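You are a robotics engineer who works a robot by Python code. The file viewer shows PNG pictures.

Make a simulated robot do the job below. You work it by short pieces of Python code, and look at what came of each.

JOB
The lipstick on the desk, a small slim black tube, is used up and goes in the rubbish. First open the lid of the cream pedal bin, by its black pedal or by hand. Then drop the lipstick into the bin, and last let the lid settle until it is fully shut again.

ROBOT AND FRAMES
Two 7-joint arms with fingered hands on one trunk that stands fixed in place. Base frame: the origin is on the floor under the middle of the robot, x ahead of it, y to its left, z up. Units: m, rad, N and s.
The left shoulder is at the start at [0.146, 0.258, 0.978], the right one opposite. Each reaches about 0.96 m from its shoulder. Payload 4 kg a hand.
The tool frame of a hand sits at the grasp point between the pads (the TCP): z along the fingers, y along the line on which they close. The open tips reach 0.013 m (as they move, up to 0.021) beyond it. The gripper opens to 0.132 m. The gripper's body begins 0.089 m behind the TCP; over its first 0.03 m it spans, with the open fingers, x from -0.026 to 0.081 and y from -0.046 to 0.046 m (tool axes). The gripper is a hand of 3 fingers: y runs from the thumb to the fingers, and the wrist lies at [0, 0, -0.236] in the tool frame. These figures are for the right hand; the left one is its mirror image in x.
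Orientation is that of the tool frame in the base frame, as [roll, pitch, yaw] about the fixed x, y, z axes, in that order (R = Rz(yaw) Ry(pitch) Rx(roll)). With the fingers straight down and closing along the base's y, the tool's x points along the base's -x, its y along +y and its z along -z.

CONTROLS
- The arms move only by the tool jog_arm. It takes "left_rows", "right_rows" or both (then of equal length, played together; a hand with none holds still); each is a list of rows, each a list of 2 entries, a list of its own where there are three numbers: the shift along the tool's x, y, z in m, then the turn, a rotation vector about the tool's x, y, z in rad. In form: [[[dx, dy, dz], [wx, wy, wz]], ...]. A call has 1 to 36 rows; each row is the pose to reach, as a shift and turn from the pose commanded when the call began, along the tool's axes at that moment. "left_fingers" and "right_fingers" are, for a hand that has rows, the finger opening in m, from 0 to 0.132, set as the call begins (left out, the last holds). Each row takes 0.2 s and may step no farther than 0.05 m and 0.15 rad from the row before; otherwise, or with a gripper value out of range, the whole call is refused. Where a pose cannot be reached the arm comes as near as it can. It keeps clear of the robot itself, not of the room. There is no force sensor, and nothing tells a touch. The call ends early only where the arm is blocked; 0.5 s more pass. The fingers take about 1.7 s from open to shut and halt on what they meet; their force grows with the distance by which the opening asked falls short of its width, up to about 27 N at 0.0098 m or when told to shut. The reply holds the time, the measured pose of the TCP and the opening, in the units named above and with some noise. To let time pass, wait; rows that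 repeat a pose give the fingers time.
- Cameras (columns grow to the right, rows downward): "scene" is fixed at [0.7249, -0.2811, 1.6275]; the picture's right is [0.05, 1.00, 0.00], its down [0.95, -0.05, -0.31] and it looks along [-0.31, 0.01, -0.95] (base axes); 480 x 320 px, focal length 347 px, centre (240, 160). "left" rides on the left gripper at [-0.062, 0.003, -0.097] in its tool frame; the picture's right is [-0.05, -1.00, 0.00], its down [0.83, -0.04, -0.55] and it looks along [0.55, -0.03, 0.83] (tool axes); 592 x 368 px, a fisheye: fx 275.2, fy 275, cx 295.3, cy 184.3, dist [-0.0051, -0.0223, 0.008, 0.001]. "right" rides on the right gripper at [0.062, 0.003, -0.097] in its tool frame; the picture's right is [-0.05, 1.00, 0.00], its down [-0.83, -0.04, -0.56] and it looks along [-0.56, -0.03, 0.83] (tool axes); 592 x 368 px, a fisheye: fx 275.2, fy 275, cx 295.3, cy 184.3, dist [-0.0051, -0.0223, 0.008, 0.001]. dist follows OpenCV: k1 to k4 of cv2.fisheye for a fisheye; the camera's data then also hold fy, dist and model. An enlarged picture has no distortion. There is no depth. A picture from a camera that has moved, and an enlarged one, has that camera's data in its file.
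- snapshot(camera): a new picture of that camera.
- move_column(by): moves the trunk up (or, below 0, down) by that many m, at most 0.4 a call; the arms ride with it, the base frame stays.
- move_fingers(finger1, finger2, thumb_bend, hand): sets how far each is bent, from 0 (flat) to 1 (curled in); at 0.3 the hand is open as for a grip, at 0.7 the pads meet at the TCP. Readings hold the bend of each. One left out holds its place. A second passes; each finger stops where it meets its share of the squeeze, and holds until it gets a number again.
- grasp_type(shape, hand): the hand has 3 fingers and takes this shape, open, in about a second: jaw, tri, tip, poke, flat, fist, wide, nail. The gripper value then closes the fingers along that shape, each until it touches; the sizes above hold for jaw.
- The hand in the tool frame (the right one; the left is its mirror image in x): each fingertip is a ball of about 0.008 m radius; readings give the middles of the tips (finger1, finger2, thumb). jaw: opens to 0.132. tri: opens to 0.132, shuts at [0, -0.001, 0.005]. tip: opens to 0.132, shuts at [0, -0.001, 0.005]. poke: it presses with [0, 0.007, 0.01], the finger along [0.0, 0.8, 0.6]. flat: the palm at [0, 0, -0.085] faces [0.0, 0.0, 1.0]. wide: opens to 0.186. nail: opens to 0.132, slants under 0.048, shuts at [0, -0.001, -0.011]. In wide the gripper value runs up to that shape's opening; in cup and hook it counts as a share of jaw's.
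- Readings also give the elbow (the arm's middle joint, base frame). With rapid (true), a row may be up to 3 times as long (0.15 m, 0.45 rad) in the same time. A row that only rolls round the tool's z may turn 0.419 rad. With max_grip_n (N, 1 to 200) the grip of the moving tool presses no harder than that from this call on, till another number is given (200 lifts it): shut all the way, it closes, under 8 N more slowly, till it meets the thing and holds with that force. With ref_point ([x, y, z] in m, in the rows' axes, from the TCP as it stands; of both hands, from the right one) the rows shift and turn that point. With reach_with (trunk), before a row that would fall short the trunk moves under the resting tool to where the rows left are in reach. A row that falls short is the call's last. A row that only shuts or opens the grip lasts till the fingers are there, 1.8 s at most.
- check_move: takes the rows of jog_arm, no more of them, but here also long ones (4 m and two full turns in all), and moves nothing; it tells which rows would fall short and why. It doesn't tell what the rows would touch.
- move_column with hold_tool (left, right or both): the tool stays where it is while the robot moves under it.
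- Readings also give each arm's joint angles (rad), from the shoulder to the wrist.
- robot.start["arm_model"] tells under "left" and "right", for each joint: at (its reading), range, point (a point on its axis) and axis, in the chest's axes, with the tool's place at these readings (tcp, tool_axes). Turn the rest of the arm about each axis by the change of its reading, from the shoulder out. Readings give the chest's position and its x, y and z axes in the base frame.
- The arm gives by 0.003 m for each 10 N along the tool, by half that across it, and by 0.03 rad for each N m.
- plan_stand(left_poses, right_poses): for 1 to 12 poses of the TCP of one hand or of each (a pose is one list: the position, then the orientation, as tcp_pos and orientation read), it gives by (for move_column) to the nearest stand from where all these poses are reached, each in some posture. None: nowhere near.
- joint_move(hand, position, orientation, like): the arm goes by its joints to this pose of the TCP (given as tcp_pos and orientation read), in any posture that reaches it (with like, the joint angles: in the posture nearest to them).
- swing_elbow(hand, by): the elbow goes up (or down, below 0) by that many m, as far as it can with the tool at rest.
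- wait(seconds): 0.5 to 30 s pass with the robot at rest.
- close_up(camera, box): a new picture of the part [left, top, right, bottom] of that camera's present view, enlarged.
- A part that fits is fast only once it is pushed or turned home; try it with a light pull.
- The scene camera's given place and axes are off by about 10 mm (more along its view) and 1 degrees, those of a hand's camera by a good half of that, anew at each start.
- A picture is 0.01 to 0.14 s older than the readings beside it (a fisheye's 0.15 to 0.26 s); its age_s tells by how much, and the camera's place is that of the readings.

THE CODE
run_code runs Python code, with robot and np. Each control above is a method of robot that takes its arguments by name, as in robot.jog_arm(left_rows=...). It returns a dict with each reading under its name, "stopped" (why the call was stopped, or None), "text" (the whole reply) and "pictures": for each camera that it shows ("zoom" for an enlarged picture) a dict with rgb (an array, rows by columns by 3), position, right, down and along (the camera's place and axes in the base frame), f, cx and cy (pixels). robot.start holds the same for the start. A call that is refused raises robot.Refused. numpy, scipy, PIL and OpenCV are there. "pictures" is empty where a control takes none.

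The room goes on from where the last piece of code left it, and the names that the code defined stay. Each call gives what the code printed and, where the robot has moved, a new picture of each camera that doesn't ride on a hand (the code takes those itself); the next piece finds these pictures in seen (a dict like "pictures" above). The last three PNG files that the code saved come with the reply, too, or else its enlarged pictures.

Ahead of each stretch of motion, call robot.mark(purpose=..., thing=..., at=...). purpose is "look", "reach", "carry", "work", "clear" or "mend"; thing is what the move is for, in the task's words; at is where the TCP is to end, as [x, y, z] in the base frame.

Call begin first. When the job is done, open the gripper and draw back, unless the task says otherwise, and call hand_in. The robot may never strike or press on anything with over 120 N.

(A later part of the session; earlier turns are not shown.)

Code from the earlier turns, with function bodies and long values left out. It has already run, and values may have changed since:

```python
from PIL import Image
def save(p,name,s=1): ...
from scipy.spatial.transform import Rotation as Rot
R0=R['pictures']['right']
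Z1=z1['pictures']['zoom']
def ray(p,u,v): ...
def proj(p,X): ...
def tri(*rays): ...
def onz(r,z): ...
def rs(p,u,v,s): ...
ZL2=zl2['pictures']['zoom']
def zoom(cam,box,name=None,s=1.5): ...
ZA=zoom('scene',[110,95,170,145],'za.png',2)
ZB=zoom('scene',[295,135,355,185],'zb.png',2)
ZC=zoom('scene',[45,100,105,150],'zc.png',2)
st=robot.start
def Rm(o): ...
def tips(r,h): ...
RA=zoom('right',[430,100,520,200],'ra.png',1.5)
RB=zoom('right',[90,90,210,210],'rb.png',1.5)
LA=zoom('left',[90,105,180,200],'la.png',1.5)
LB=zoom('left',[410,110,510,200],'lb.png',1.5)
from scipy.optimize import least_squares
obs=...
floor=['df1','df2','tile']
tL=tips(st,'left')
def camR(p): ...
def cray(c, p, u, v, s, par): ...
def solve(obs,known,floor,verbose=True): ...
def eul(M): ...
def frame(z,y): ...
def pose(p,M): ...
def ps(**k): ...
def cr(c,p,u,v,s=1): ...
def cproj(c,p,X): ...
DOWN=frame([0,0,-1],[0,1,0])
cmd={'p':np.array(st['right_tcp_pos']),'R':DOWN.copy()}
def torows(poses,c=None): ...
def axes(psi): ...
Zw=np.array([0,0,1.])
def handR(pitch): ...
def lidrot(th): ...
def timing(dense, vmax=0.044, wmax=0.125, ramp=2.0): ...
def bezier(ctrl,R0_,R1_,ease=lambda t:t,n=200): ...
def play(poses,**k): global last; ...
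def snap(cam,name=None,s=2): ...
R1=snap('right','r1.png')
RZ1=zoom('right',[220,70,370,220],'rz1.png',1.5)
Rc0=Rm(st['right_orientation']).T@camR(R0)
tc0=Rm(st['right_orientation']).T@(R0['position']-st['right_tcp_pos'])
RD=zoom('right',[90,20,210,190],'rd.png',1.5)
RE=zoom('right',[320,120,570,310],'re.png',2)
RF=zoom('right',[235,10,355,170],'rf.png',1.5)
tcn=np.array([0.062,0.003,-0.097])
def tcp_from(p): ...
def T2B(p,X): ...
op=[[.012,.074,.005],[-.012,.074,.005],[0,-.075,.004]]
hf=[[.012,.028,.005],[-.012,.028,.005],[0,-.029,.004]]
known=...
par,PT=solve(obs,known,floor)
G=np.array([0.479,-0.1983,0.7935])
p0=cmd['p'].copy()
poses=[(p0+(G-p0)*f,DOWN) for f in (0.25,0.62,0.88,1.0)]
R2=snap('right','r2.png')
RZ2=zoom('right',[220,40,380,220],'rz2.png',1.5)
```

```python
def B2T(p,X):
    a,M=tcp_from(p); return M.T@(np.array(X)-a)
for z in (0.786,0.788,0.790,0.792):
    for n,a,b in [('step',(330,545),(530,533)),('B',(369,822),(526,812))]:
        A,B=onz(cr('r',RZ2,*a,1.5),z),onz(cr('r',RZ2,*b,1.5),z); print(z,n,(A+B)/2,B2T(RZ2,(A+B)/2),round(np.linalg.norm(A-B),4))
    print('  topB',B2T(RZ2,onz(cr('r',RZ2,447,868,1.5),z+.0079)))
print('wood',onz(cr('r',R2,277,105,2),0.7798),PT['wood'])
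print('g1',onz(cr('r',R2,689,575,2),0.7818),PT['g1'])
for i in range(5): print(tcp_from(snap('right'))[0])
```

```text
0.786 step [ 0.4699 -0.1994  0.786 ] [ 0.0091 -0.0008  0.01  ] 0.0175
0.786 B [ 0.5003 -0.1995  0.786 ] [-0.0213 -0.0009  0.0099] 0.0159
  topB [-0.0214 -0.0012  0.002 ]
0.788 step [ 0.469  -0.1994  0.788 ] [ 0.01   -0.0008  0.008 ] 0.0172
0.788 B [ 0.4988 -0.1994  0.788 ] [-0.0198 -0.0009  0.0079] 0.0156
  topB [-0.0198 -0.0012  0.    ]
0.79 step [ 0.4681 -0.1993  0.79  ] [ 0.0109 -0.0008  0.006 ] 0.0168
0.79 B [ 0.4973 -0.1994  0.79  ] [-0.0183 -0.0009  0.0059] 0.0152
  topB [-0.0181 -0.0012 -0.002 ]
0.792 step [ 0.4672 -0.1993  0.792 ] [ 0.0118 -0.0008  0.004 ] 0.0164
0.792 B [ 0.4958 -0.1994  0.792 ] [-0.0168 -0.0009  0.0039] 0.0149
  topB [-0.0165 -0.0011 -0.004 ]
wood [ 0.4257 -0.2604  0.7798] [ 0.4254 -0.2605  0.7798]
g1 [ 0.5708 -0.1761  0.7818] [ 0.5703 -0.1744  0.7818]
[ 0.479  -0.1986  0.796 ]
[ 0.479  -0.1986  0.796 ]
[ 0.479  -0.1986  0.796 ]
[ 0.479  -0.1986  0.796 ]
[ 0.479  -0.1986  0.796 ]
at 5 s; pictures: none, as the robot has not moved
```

```python
G=cmd['p']+np.array([0.0015,-0.0004,-0.002])
robot.mark(purpose='reach',thing='lipstick',at=list(map(float,G)))
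r=play([(G,DOWN)]*3,right_fingers=0.0,max_grip_n=7)
print(r['text'])
R3=snap('right','r3.png'); RZ3=zoom('right',[220,60,380,240],'rz3.png',1.5)
```

```text
stopped None t 5.6 tcp [0.4828, -0.2009, 0.7957] err [ 0.0023 -0.0022  0.0042] [0.0056 0.002  0.0026] w 0.0296
 tips [[0.0119, 0.0205, 0.0047], [-0.0124, 0.0201, 0.0052], [0.0, -0.0257, 0.0042]] elbow [0.288, -0.486, 1.1856] q [-0.073, 2.363, 0.524, 2.176, -1.049, 1.112, 2.461] chest [0.1135, -0.0006, 0.9946]
time_s: 5.6
left_tcp_pos: [0.5613, -0.0588, 1.0704]
left_orientation: [3.138, -0.001, -3.141]
left_gripper_width: 0.132
left_shape: jaw
left_bend: [0.3, 0.3, 0.3]
left_fingertips: [[-0.0124, 0.0741, 0.006], [0.0123, 0.074, 0.005], [-0.0001, -0.075, 0.0035]]
left_joint angles: [2.599, 0.147, -1.372, 1.44, 2.15, -1.892, 3.021]
left_elbow: [0.4217, 0.2784, 1.1746]
right_tcp_pos: [0.4828, -0.2009, 0.7957]
right_orientation: [-3.136, -0.002, 3.139]
right_gripper_width: 0.0296
right_shape: jaw
right_bend: [0.63, 0.63, 0.6]
right_fingertips: [[0.0119, 0.0205, 0.0047], [-0.0124, 0.0201, 0.0052], [0.0, -0.0257, 0.0042]]
right_joint angles: [-0.073, 2.363, 0.524, 2.176, -1.049, 1.112, 2.461]
right_elbow: [0.288, -0.486, 1.1856]
right joints allow a turn about the tool's z of: [0.698, -5.585]
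trunk travel left (down, up): [-0.05, 0.412]
chest position: [0.1135, -0.0006, 0.9946]
chest axes: [[0.9077, 0.0004, -0.4195], [0.0002, 1.0, 0.0012], [0.4195, -0.0012, 0.9077]]
at 6 s; pictures: scene, r3.png, rz3.png
```

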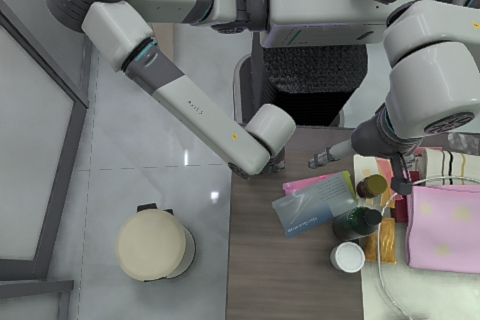

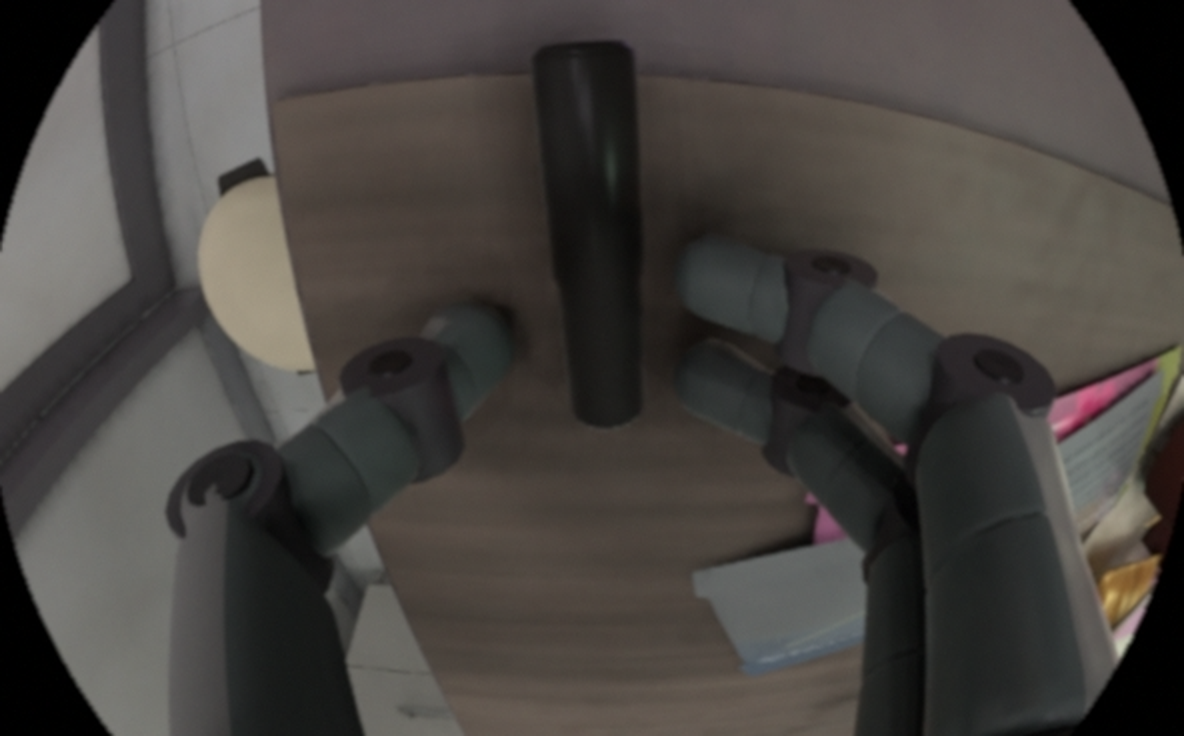

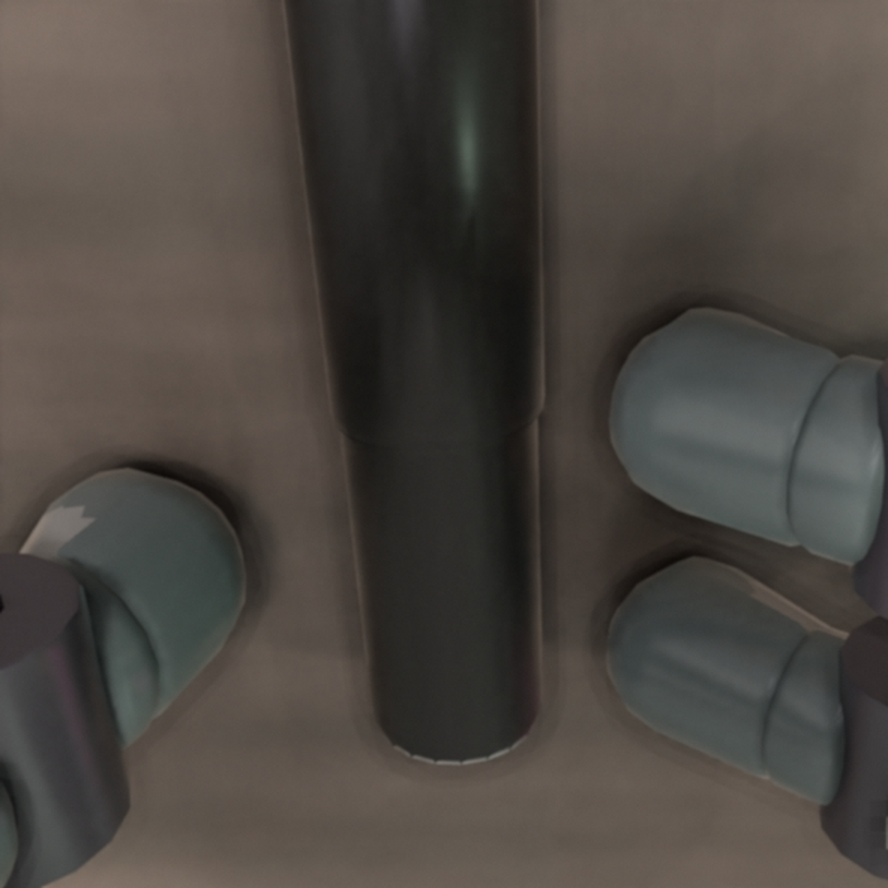

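```python
G=cmd['p']+np.array([0,0.0005,0.004])
robot.mark(purpose='reach',thing='lipstick',at=list(map(float,G)))
r=play([(G,DOWN)]*3,right_fingers=0.0,max_grip_n=7)
R3=snap('right','r3.png'); RZ3=zoom('right',[220,60,380,240],'rz3.png',1.5)
print(tcp_from(R3)[0])
```

```text
stopped None t 6.7 tcp [0.4831, -0.1996, 0.796] err [ 0.0026 -0.0014  0.0005] [0.0026 0.001  0.0016] w 0.0113
 tips [[0.0127, 0.0103, 0.0049], [-0.0117, 0.0108, 0.0046], [-0.0003, -0.0182, 0.0042]] elbow [0.2905, -0.4848, 1.1885] q [-0.072, 2.363, 0.525, 2.178, -1.045, 1.11, 2.461] chest [0.1161, -0.0019, 0.9938]
[ 0.482  -0.1983  0.7954]
at 7 s; pictures: scene, r3.png, rz3.png
```

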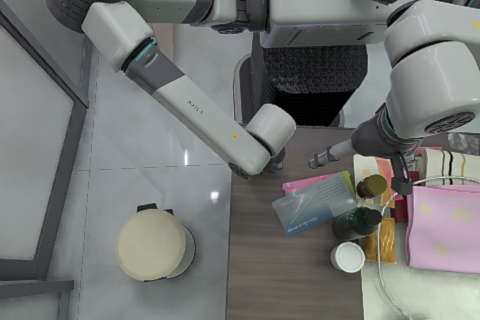

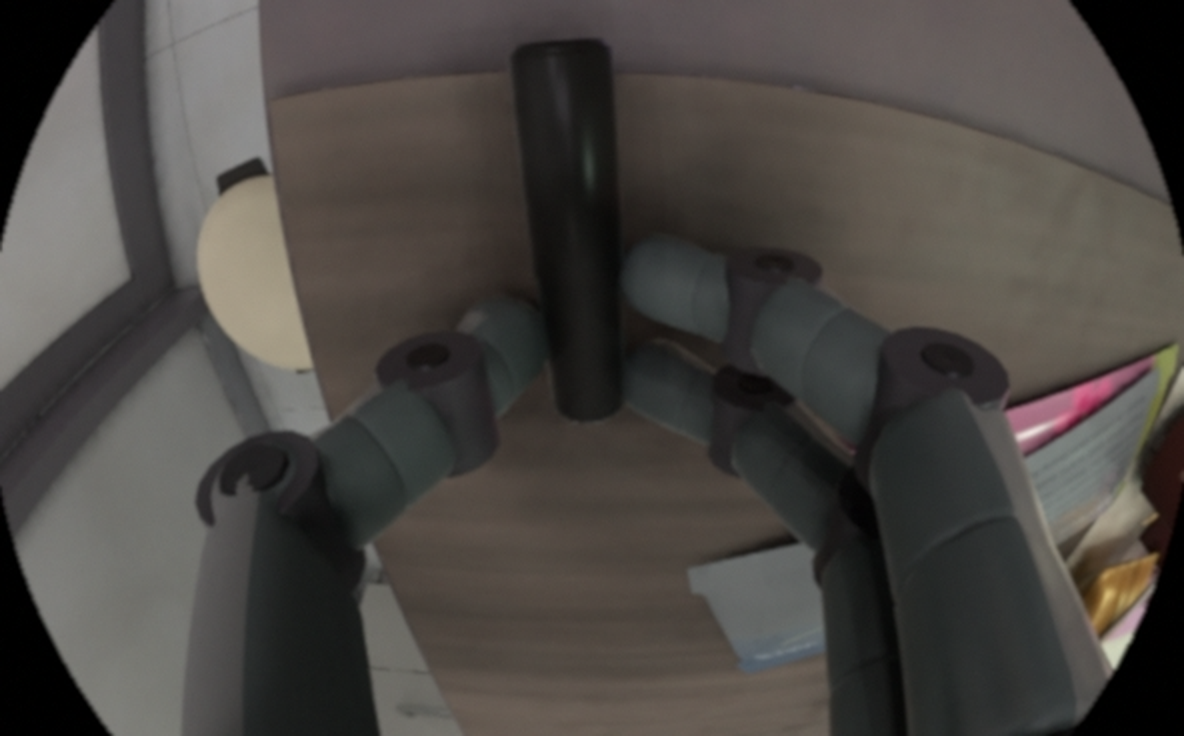

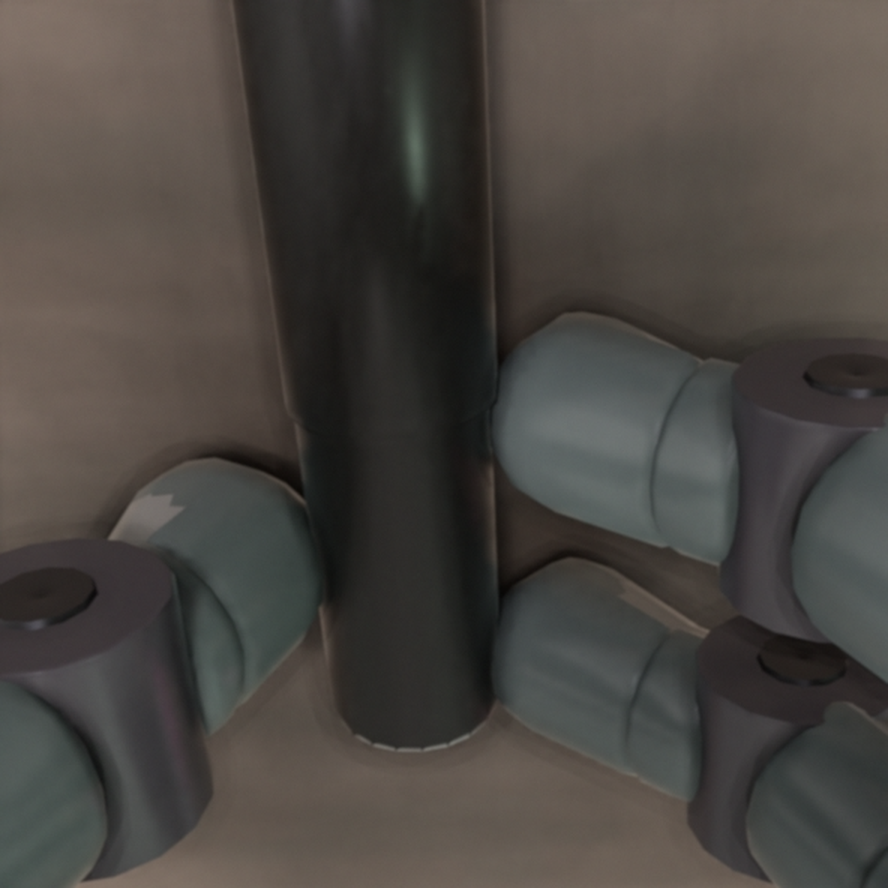

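```python
cmd['p']=np.array([0.4822,-0.1987,0.7956])
p0=cmd['p'].copy()
poses=[(p0+np.array(d),DOWN) for d in ([0,0,.006],[0,0,.018],[0,-.003,.034],[0,-.008,.046])]
robot.mark(purpose='carry',thing='lipstick',at=list(map(float,poses[-1][0])))
r=play(poses)
R4=snap('right','r4.png'); RZ4=zoom('right',[220,60,380,240],'rz4.png',1.5)
```

```text
stopped None t 8.0 tcp [0.4812, -0.2077, 0.8421] err [-0.001  -0.001   0.0005] [-0.0026 -0.      0.0026] w 0.0114
 tips [[0.0123, 0.0117, 0.0061], [-0.0117, 0.0108, 0.0046], [-0.0003, -0.0182, 0.0042]] elbow [0.2638, -0.4995, 1.1876] q [0.03, 2.307, 0.546, 2.161, -0.984, 1.234, 2.41] chest [0.1162, -0.0011, 0.9925]
at 8 s; pictures: scene, r4.png, rz4.png
```

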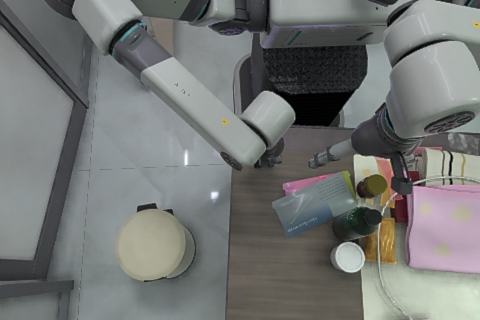

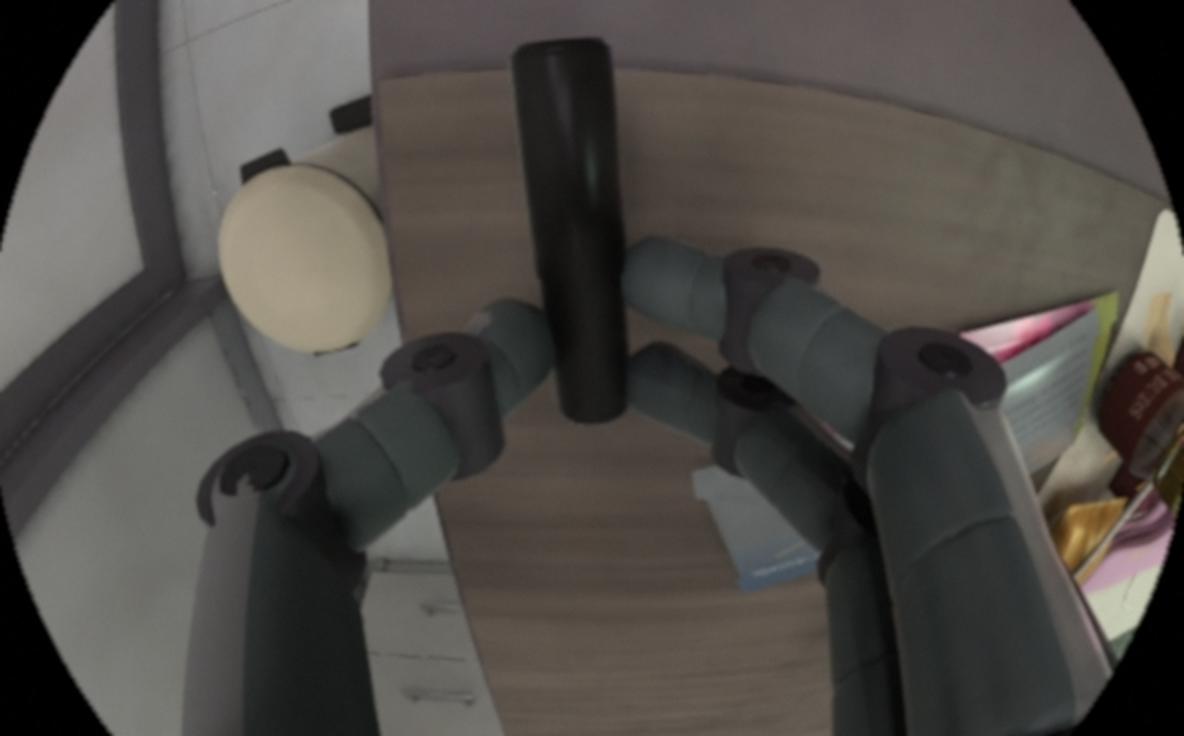

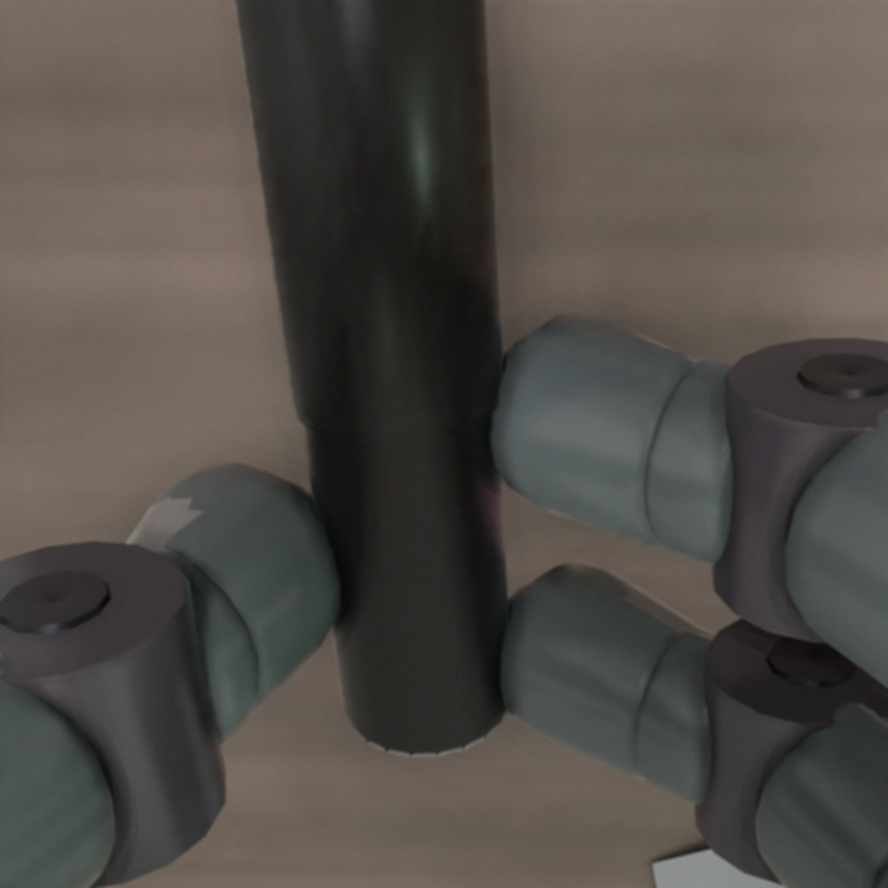

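```python
psi=np.radians(7.3); U,V=axes(psi)
tab_edge=np.array([0.476,-0.583,0.351]); BIN=tab_edge*[1,1,0]+U*0.1427; HINGE=BIN+U*0.123+Zw*0.353
M0=handR(np.radians(20))
contact=np.array([-0.0205,0.014,-0.002])
P0=tab_edge-M0@contact
PREH=P0-U*0.065-Zw*0.012
print(BIN,P0,PREH)
sm=lambda t:t*t*(3-2*t)
dense=bezier([cmd['p'],[0.47,-0.36,0.90],[0.42,-0.56,0.85],[0.37,-0.61,0.52],[0.37,-0.612,0.36],PREH],cmd['R'],M0,ease=lambda t:sm(np.clip((t-.08)/.85,0,1)))
poses=timing(dense,vmax=0.048,ramp=2.5); print(len(poses))
sph=[([0,0,.005],.02),([.053,0,.006],.01),([0,.05,-.05],.02),([0,-.055,-.05],.02),([.065,0,-.1],.025),([0,0,-.12],.05),([0,0,-.18],.05),([0,0,-.236],.075)]
def dbox(X,lo,hi): return np.linalg.norm(np.maximum(0,np.maximum(np.array(lo)-X,X-np.array(hi))))
def dbin(X): return np.hypot(max(0,np.linalg.norm((X-BIN)[:2])-.145),max(0,X[2]-.375))
for p,M in poses:
    d1=min(min(dbox(p+M@np.array(c),[.355,-.262,.74],[1.1,1,.783]),dbox(p+M@np.array(c),[.45,-.27,0],[1,-.2,.78]))-r_ for c,r_ in sph)
    d2=min(dbin(p+M@np.array(c))-r_ for c,r_ in sph)
    print(p,round(np.degrees(np.arcsin(-M[2,2]))),round(d1,3),round(d2,3))
print(robot.check_move(right_rows=torows(poses))['text'])
```

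```text
[ 0.6175 -0.5649  0.    ] [ 0.4727 -0.5975  0.3311] [ 0.4082 -0.6058  0.3191]
19
[ 0.4814 -0.2159  0.8449] 90 0.037 0.499
[ 0.4785 -0.2435  0.8528] 90 0.045 0.495
[ 0.4724 -0.2883  0.8586] 90 0.055 0.487
[ 0.4641 -0.3352  0.8553] 88 0.076 0.473
[ 0.4547 -0.3801  0.8419] 85 0.104 0.453
[ 0.4446 -0.4211  0.8194] 80 0.116 0.427
[ 0.4346 -0.4572  0.7896] 75 0.133 0.395
[ 0.425  -0.4883  0.7545] 69 0.157 0.36
[ 0.4162 -0.5147  0.7156] 63 0.185 0.319
[ 0.4082 -0.537   0.674 ] 57 0.209 0.276
[ 0.4011 -0.5557  0.6305] 51 0.233 0.234
[ 0.395  -0.5711  0.5856] 45 0.252 0.192
[ 0.3901 -0.5837  0.5396] 39 0.267 0.154
[ 0.3866 -0.5937  0.4929] 34 0.28 0.122
[ 0.3851 -0.6011  0.4456] 28 0.289 0.09
[ 0.3864 -0.6059  0.398 ] 23 0.294 0.068
[ 0.3927 -0.6077  0.3532] 20 0.294 0.059
[ 0.4027 -0.6067  0.3266] 20 0.29 0.049
[ 0.4082 -0.6058  0.3191] 20 0.287 0.044
every row is in reach
right fingertips at the last pose, as now bent (base frame): [[0.408, -0.595, 0.305], [0.415, -0.594, 0.328], [0.414, -0.624, 0.317]]
at 8 s; pictures: scene
```

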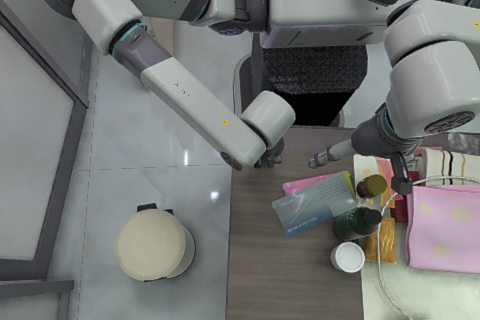

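```python
robot.mark(purpose='reach',thing='lid of the cream pedal bin',at=list(map(float,P0)))
r=play(poses)
R5=snap('right','r5.png'); RZ5=zoom('right',[200,90,400,290],'rz5.png',2)
for n in ['tabL','tabR']: print(n,cproj('r',R5,PT[n])*2,cproj('r',RZ5,PT[n])*2)
print(tcp_from(R5)[0])
```

```text
stopped None t 12.5 tcp [0.4085, -0.6052, 0.3183] err [ 0.0003  0.0006 -0.0008] [ 0.003  -0.0003 -0.0031] w 0.0093
 tips [[0.0123, 0.0117, 0.0061], [-0.0117, 0.0108, 0.0046], [-0.0003, -0.018, 0.005]] elbow [0.1102, -0.3691, 0.6577] q [0.271, 0.258, 0.958, 0.559, -1.26, 1.208, -0.803] chest [0.1151, -0.0009, 0.993]
tabL [544.4032 423.2549] [436.8073 701.201 ]
tabR [745.1971 413.3228] [985.8018 677.4365]
[ 0.4075 -0.6049  0.3164]
at 13 s; pictures: scene, r5.png, rz5.png
```

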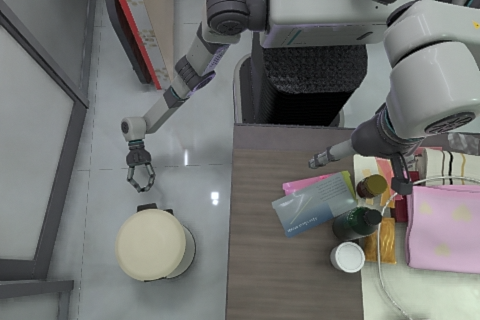

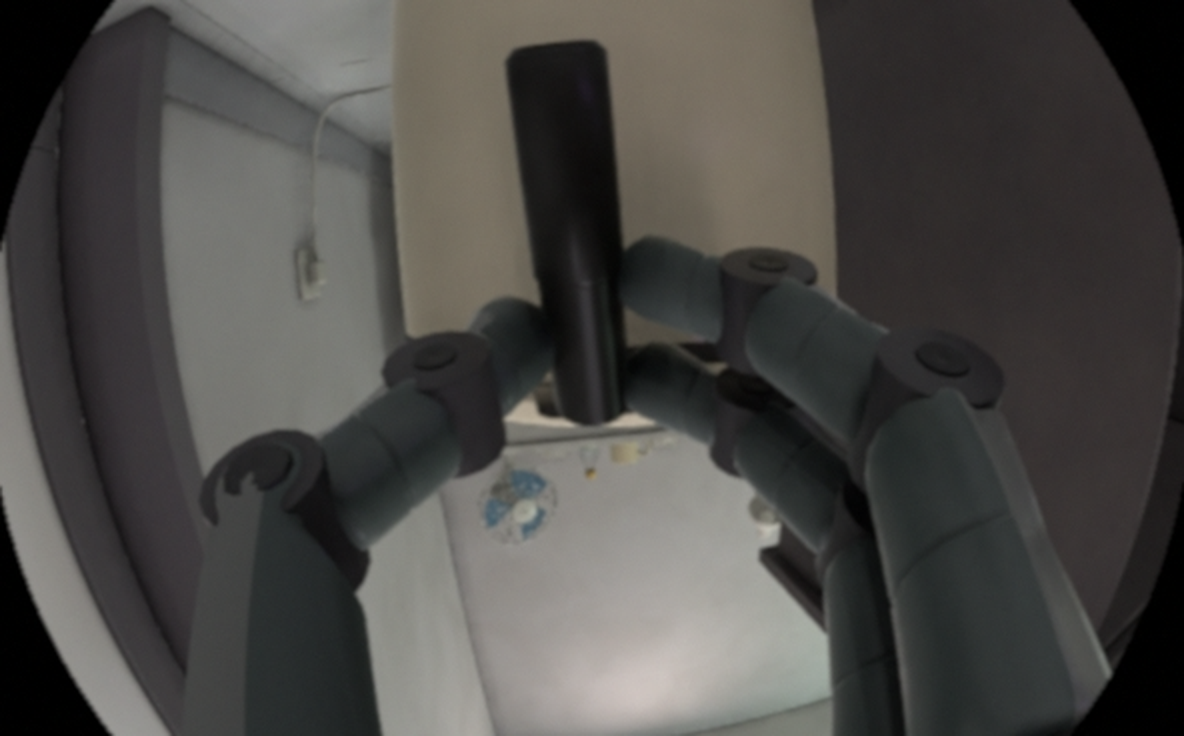

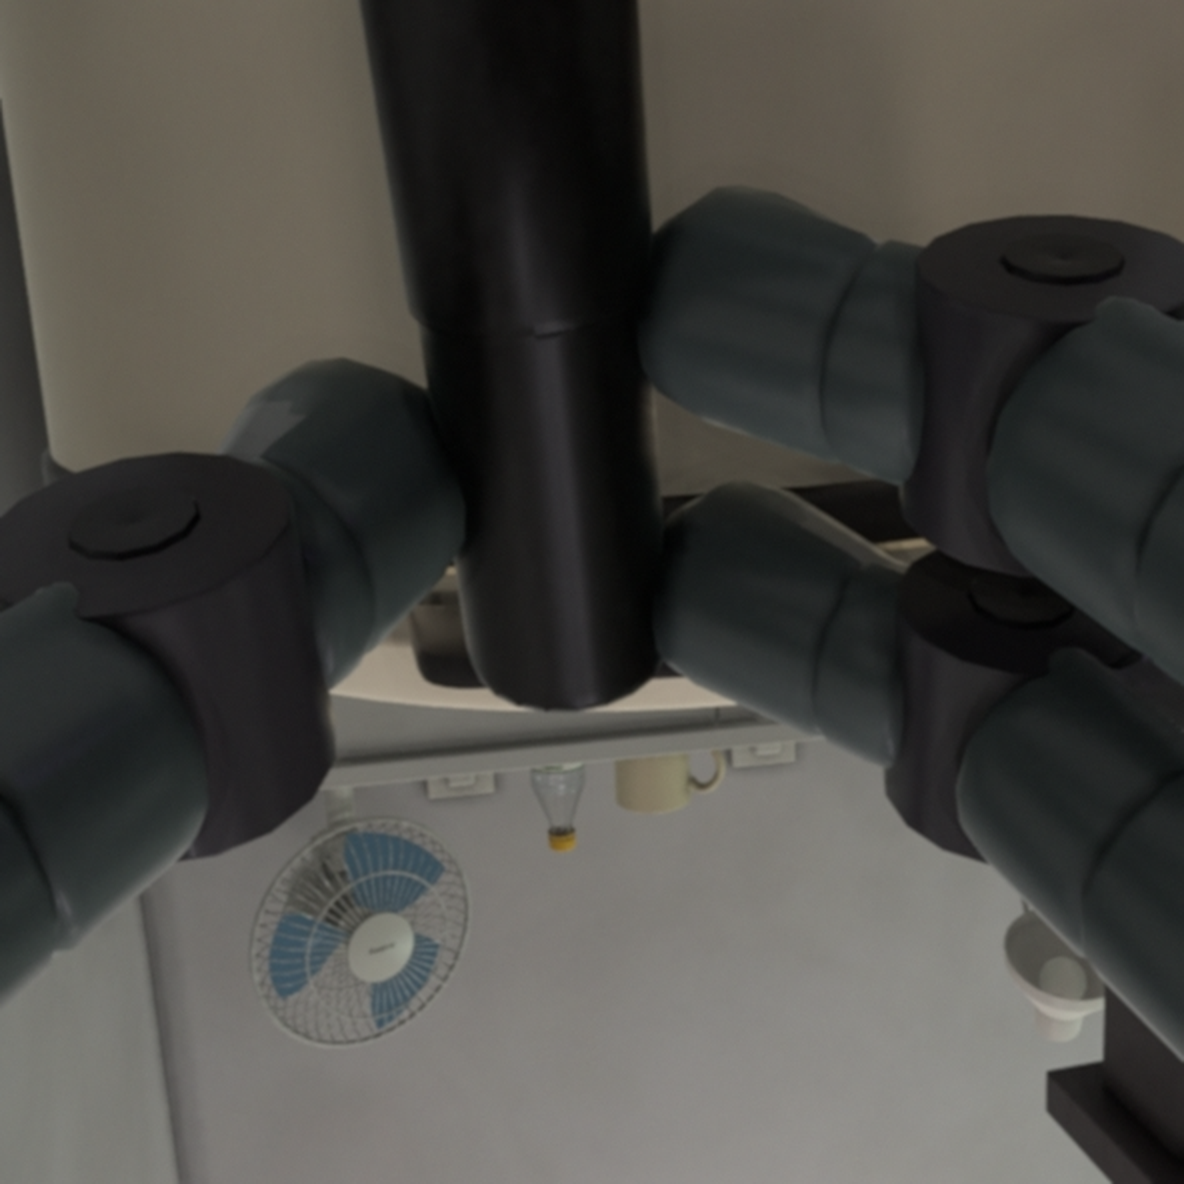

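```python
RZ6=zoom('right',[245,160,345,230],None)
im=np.asarray(RZ6['rgb']).astype(float); im=np.clip(255*(im/255)**0.55,0,255).astype(np.uint8)
Image.fromarray(im).resize((1184,1184),Image.LANCZOS).save('rz6.png')
S5=zoom('scene',[105,160,195,220],'s5.png',2.5)
tp=tips(last,'right')
for t in tp: print(t,cproj('s',S5,t)*2.5)
for n in ['tabL','tabR']: print(n,cproj('s',S5,PT[n])*2.5,cproj('r',RZ6,PT[n])*2)
```

```text
[ 0.4086 -0.5935  0.3046] [566.3936 394.7738]
[ 0.4154 -0.5934  0.3277] [546.9778 400.1474]
[ 0.4155 -0.6225  0.3169] [453.7942 413.7075]
tabL [434.8916 613.2162] [325.3556 783.4083]
tabR [676.4058 571.378 ] [1518.3572  731.7665]
at 13 s; pictures: rz6.png, s5.png
```

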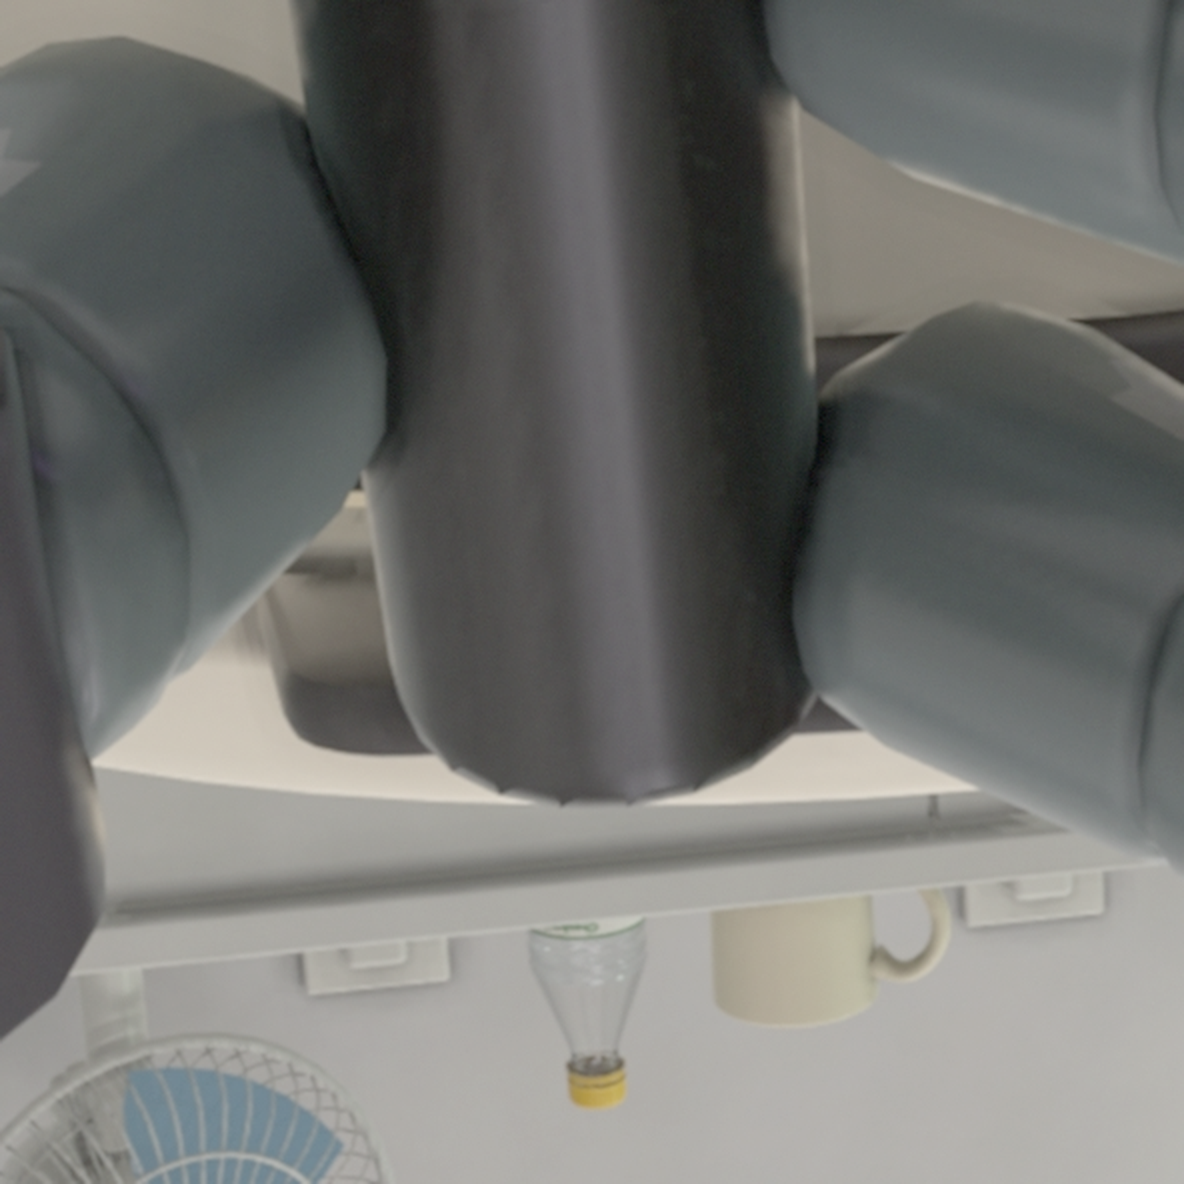

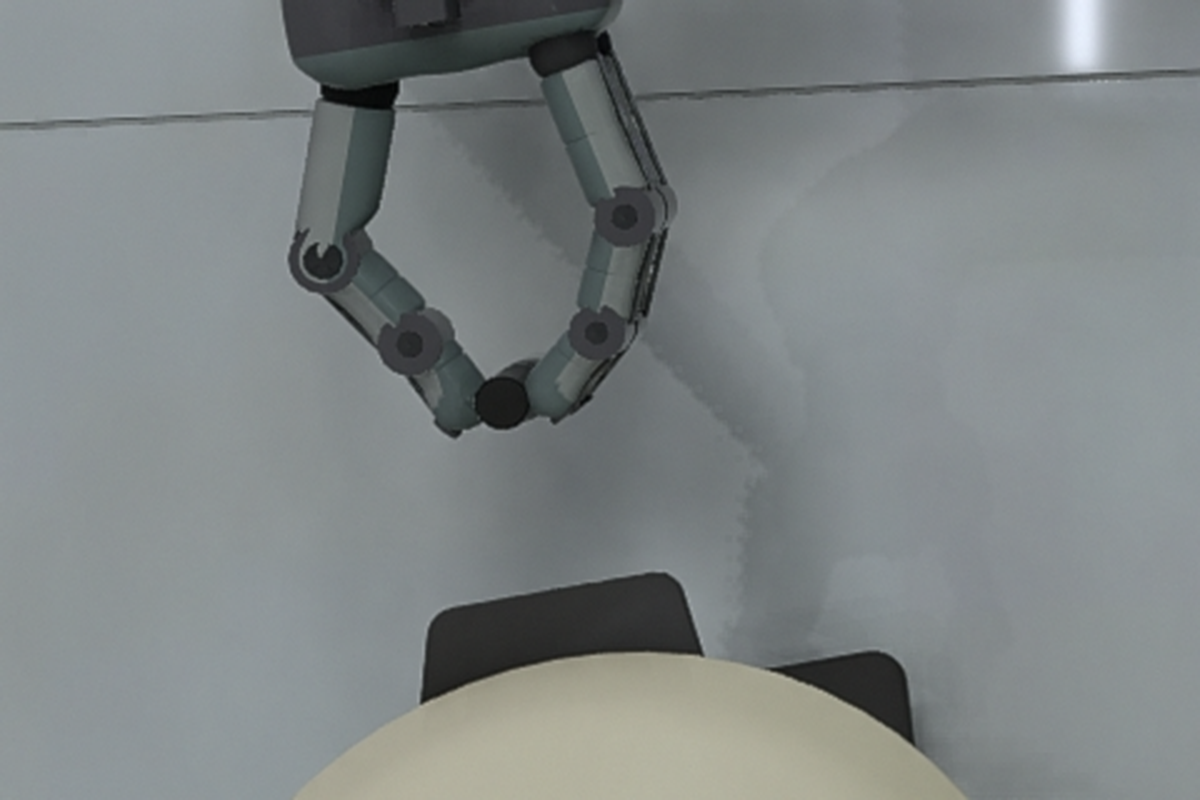

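```python
obs['tabL'].append(('r',RZ6,335,752,2))
known+= [('s',S5,550,397,2.5,(tp[1]+T2B(R5,[-.012,.011,.005]))/2,.002),('s',S5,457,409,2.5,(tp[2]+T2B(R5,[0,-.018,.005]))/2,.002)]
par,PT=solve(obs,known,floor,verbose=False)
for n in ['tabL','tabR','hL','hR','wood']: print(n,PT[n])
# tab front line from the scene zoom
zt=(PT['tabL'][2]+PT['tabR'][2])/2
A,B=onz(cr('s',S5,450,607,2.5),zt),onz(cr('s',S5,650,573,2.5),zt); print('front line',A,B,np.degrees(np.arctan2(-(B-A)[0],(B-A)[1])))
sL,sR=onz(cr('s',S5,427,640,2.5),zt),onz(cr('s',S5,688,600,2.5),zt); print('sides',sL,sR)
def onplane(r,n,X): o,d=r; return o+d*((X-o)@n)/(d@n)
for n,uv in [('front top',(380,755)),('front bottom',(380,682)),('front top r',(840,731))]:
    print(n,onplane(cr('r',RZ6,*uv,2),U,A))
P=np.array([onz(cr('s',Z1,*uv,1.5),zt)[:2] for uv in [(154,265),(325,86),(478,240),(200,140),(435,130),(200,370),(430,360)]])
f=least_squares(lambda q:np.linalg.norm(P-q[:2],axis=1)-q[2],[.62,-.57,.11]); print('lid',f.x, 'tab out',(np.r_[f.x[:2],0]-A)@U)
C=f.x[:2]
# body radius from silhouette
for uv in [(398,200),(834,200),(405,320),(835,290)]:
    o,d=cr('r',R5,*uv,2); dd=d[:2]/np.linalg.norm(d[:2]); w=C-o[:2]; print('sil',dd[0]*w[1]-dd[1]*w[0])
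def oncyl(r,R_):
    o,d=r; w=o[:2]-C; a=d[:2]@d[:2]; b=2*w@d[:2]; c=w@w-R_**2; t=(-b-np.sqrt(b*b-4*a*c))/(2*a); return o+t*d
for n,uv in [('ring bottom',(830,336)),('ring top',(355,490)),('cream top',(340,555)),('tab root',(330,575)),('lid top',(680,803))]:
    print(n,oncyl(cr('r',RZ6,*uv,2),0.123))
```

```text
tabL [ 0.4809 -0.6156  0.3515]
tabR [ 0.4726 -0.5497  0.3533]
hL [ 0.7464 -0.583   0.3544]
hR [ 0.7376 -0.5141  0.3554]
wood [ 0.4257 -0.2604  0.7798]
front line [ 0.4794 -0.612   0.3524] [ 0.4726 -0.5575  0.3524] 7.095732045346196
sides [ 0.4882 -0.618   0.3524] [ 0.4806 -0.5469  0.3524]
front top [ 0.4795 -0.6131  0.3514]
front bottom [ 0.4794 -0.6127  0.3472]
front top r [ 0.4762 -0.5876  0.3515]
lid [ 0.6178 -0.5656  0.125 ] tab out 0.14319110978418445
sil 0.1192995133383221
sil -0.12015827688554488
sil 0.12077816594682805
sil -0.11941454836934336
ring bottom [ 0.4961 -0.5835  0.3329]
ring top [ 0.5041 -0.6126  0.3418]
cream top [ 0.5046 -0.6139  0.346 ]
tab root [ 0.5049 -0.6146  0.3473]
lid top [ 0.4981 -0.594   0.3623]
at 13 s; pictures: none, as the robot has not moved
```

```python
psi=np.radians(7.2); U,V=axes(psi)
BIN=np.array([0.6178,-0.5656,0]); tab_edge=BIN-U*0.1432+Zw*0.3472
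HINGE=BIN+U*0.121+Zw*0.348
M0=handR(np.radians(20))
contact=np.array([-0.0205,0.017,-0.003])
P0=tab_edge-M0@contact
print(P0,(BIN-P0)@U)
END=P0-Zw*0.003
poses=timing(bezier([cmd['p'],[*(END-U*0.01)[:2],cmd['p'][2]],END],cmd['R'],M0),vmax=0.025,ramp=1.5); print(len(poses))
robot.mark(purpose='reach',thing='lid of the cream pedal bin',at=list(map(float,END)))
r=play(poses)
R6=snap('right','r6.png'); RZ7=zoom('right',[220,120,400,300],'rz7.png',2)
S6=zoom('scene',[115,180,185,227],'s6.png',2.5)
```

```text
[ 0.4737 -0.6009  0.3269] 0.14739233507581848
5
stopped None t 14.1 tcp [0.4736, -0.6023, 0.3234] err [-0.0001 -0.0014 -0.0005] [ 0.0013  0.0027 -0.0038] w 0.0093
 tips [[0.0123, 0.0117, 0.0061], [-0.0128, 0.0106, 0.005], [-0.0003, -0.018, 0.005]] elbow [0.1459, -0.3698, 0.6568] q [0.36, 0.265, 0.894, 0.559, -1.276, 1.115, -0.766] chest [0.1153, -0.001, 0.993]
at 14 s; pictures: scene, r6.png, rz7.png, s6.png
```

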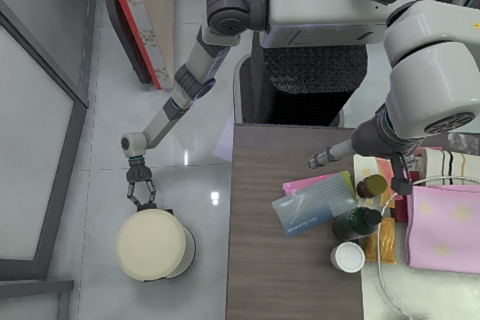

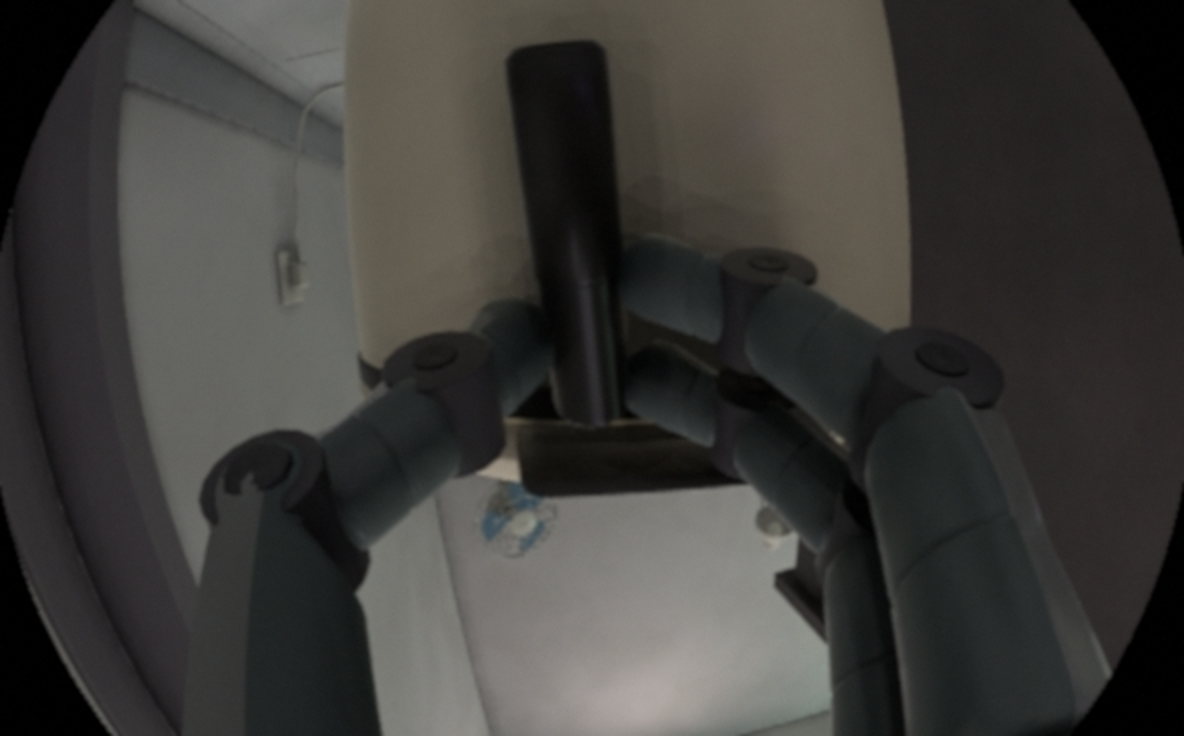

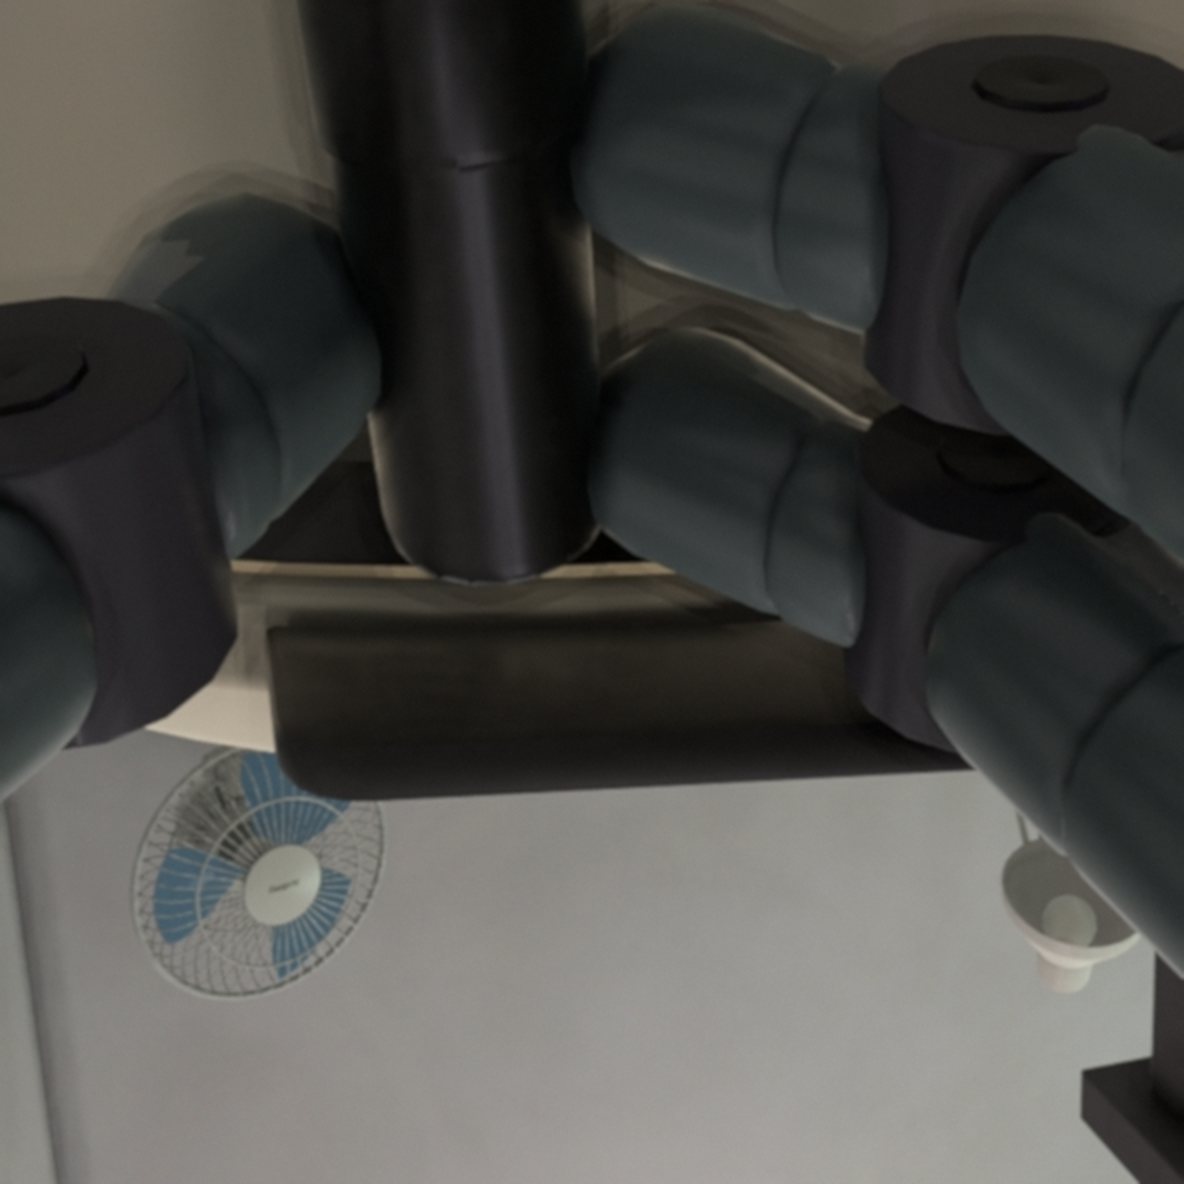

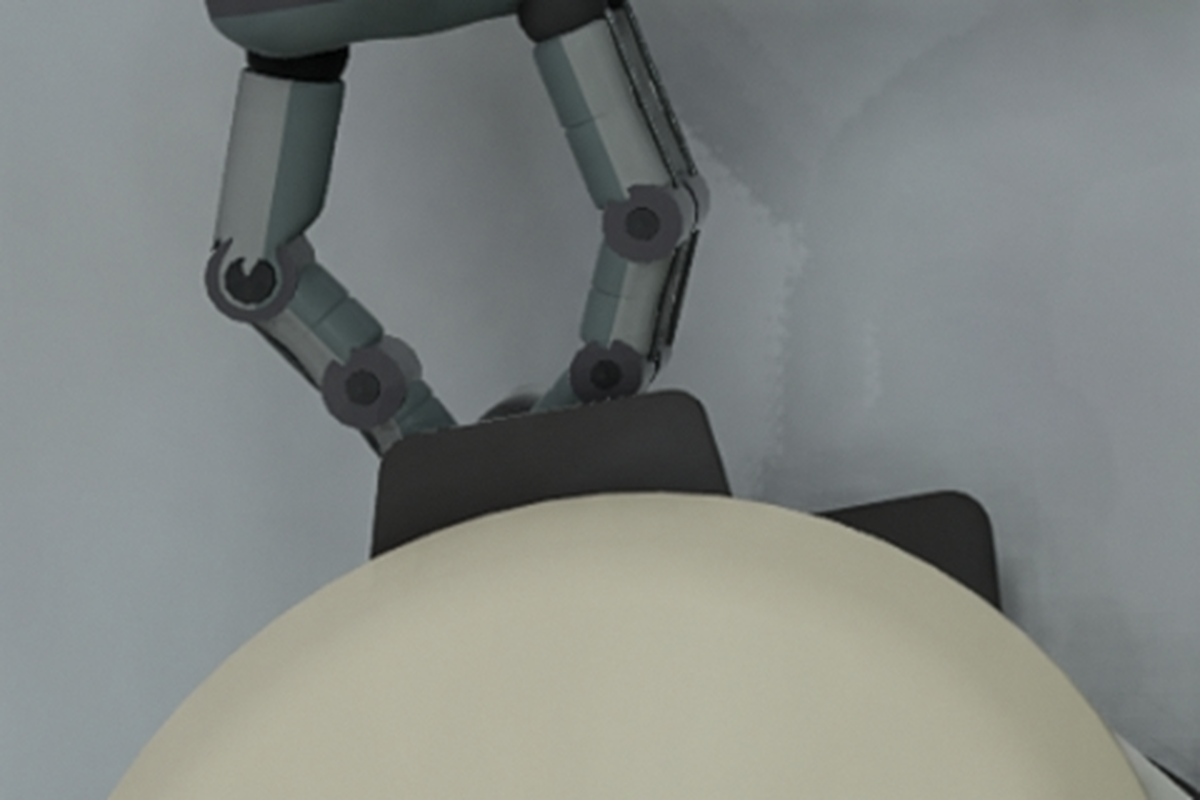

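```python
def arc(d):
    Q=lidrot(np.radians(d)); return (HINGE+Q@(P0-HINGE),Q@M0)
poses=[arc(d) for d in (0.6,3.5,8,14,20.5,27,32,35)]
robot.mark(purpose='work',thing='lid of the cream pedal bin',at=list(map(float,arc(65)[0])))
r=play(poses)
R7=snap('right','r7.png'); RZ8=zoom('right',[220,120,400,300],'rz8.png',2)
S7=zoom('scene',[90,180,210,290],'s7.png',2.5)
```

```text
stopped None t 16.3 tcp [0.5087, -0.5982, 0.4842] err [-0.0012 -0.0018 -0.0005] [ 0.0003 -0.0031  0.0041] w 0.0092
 tips [[0.0123, 0.0117, 0.0061], [-0.0128, 0.0106, 0.005], [-0.0003, -0.018, 0.005]] elbow [0.0421, -0.4394, 0.7071] q [-0.024, 0.499, 0.679, 1.559, -2.026, 1.044, 0.712] chest [0.1151, -0.0012, 0.9933]
at 16 s; pictures: scene, r7.png, rz8.png, s7.png
```

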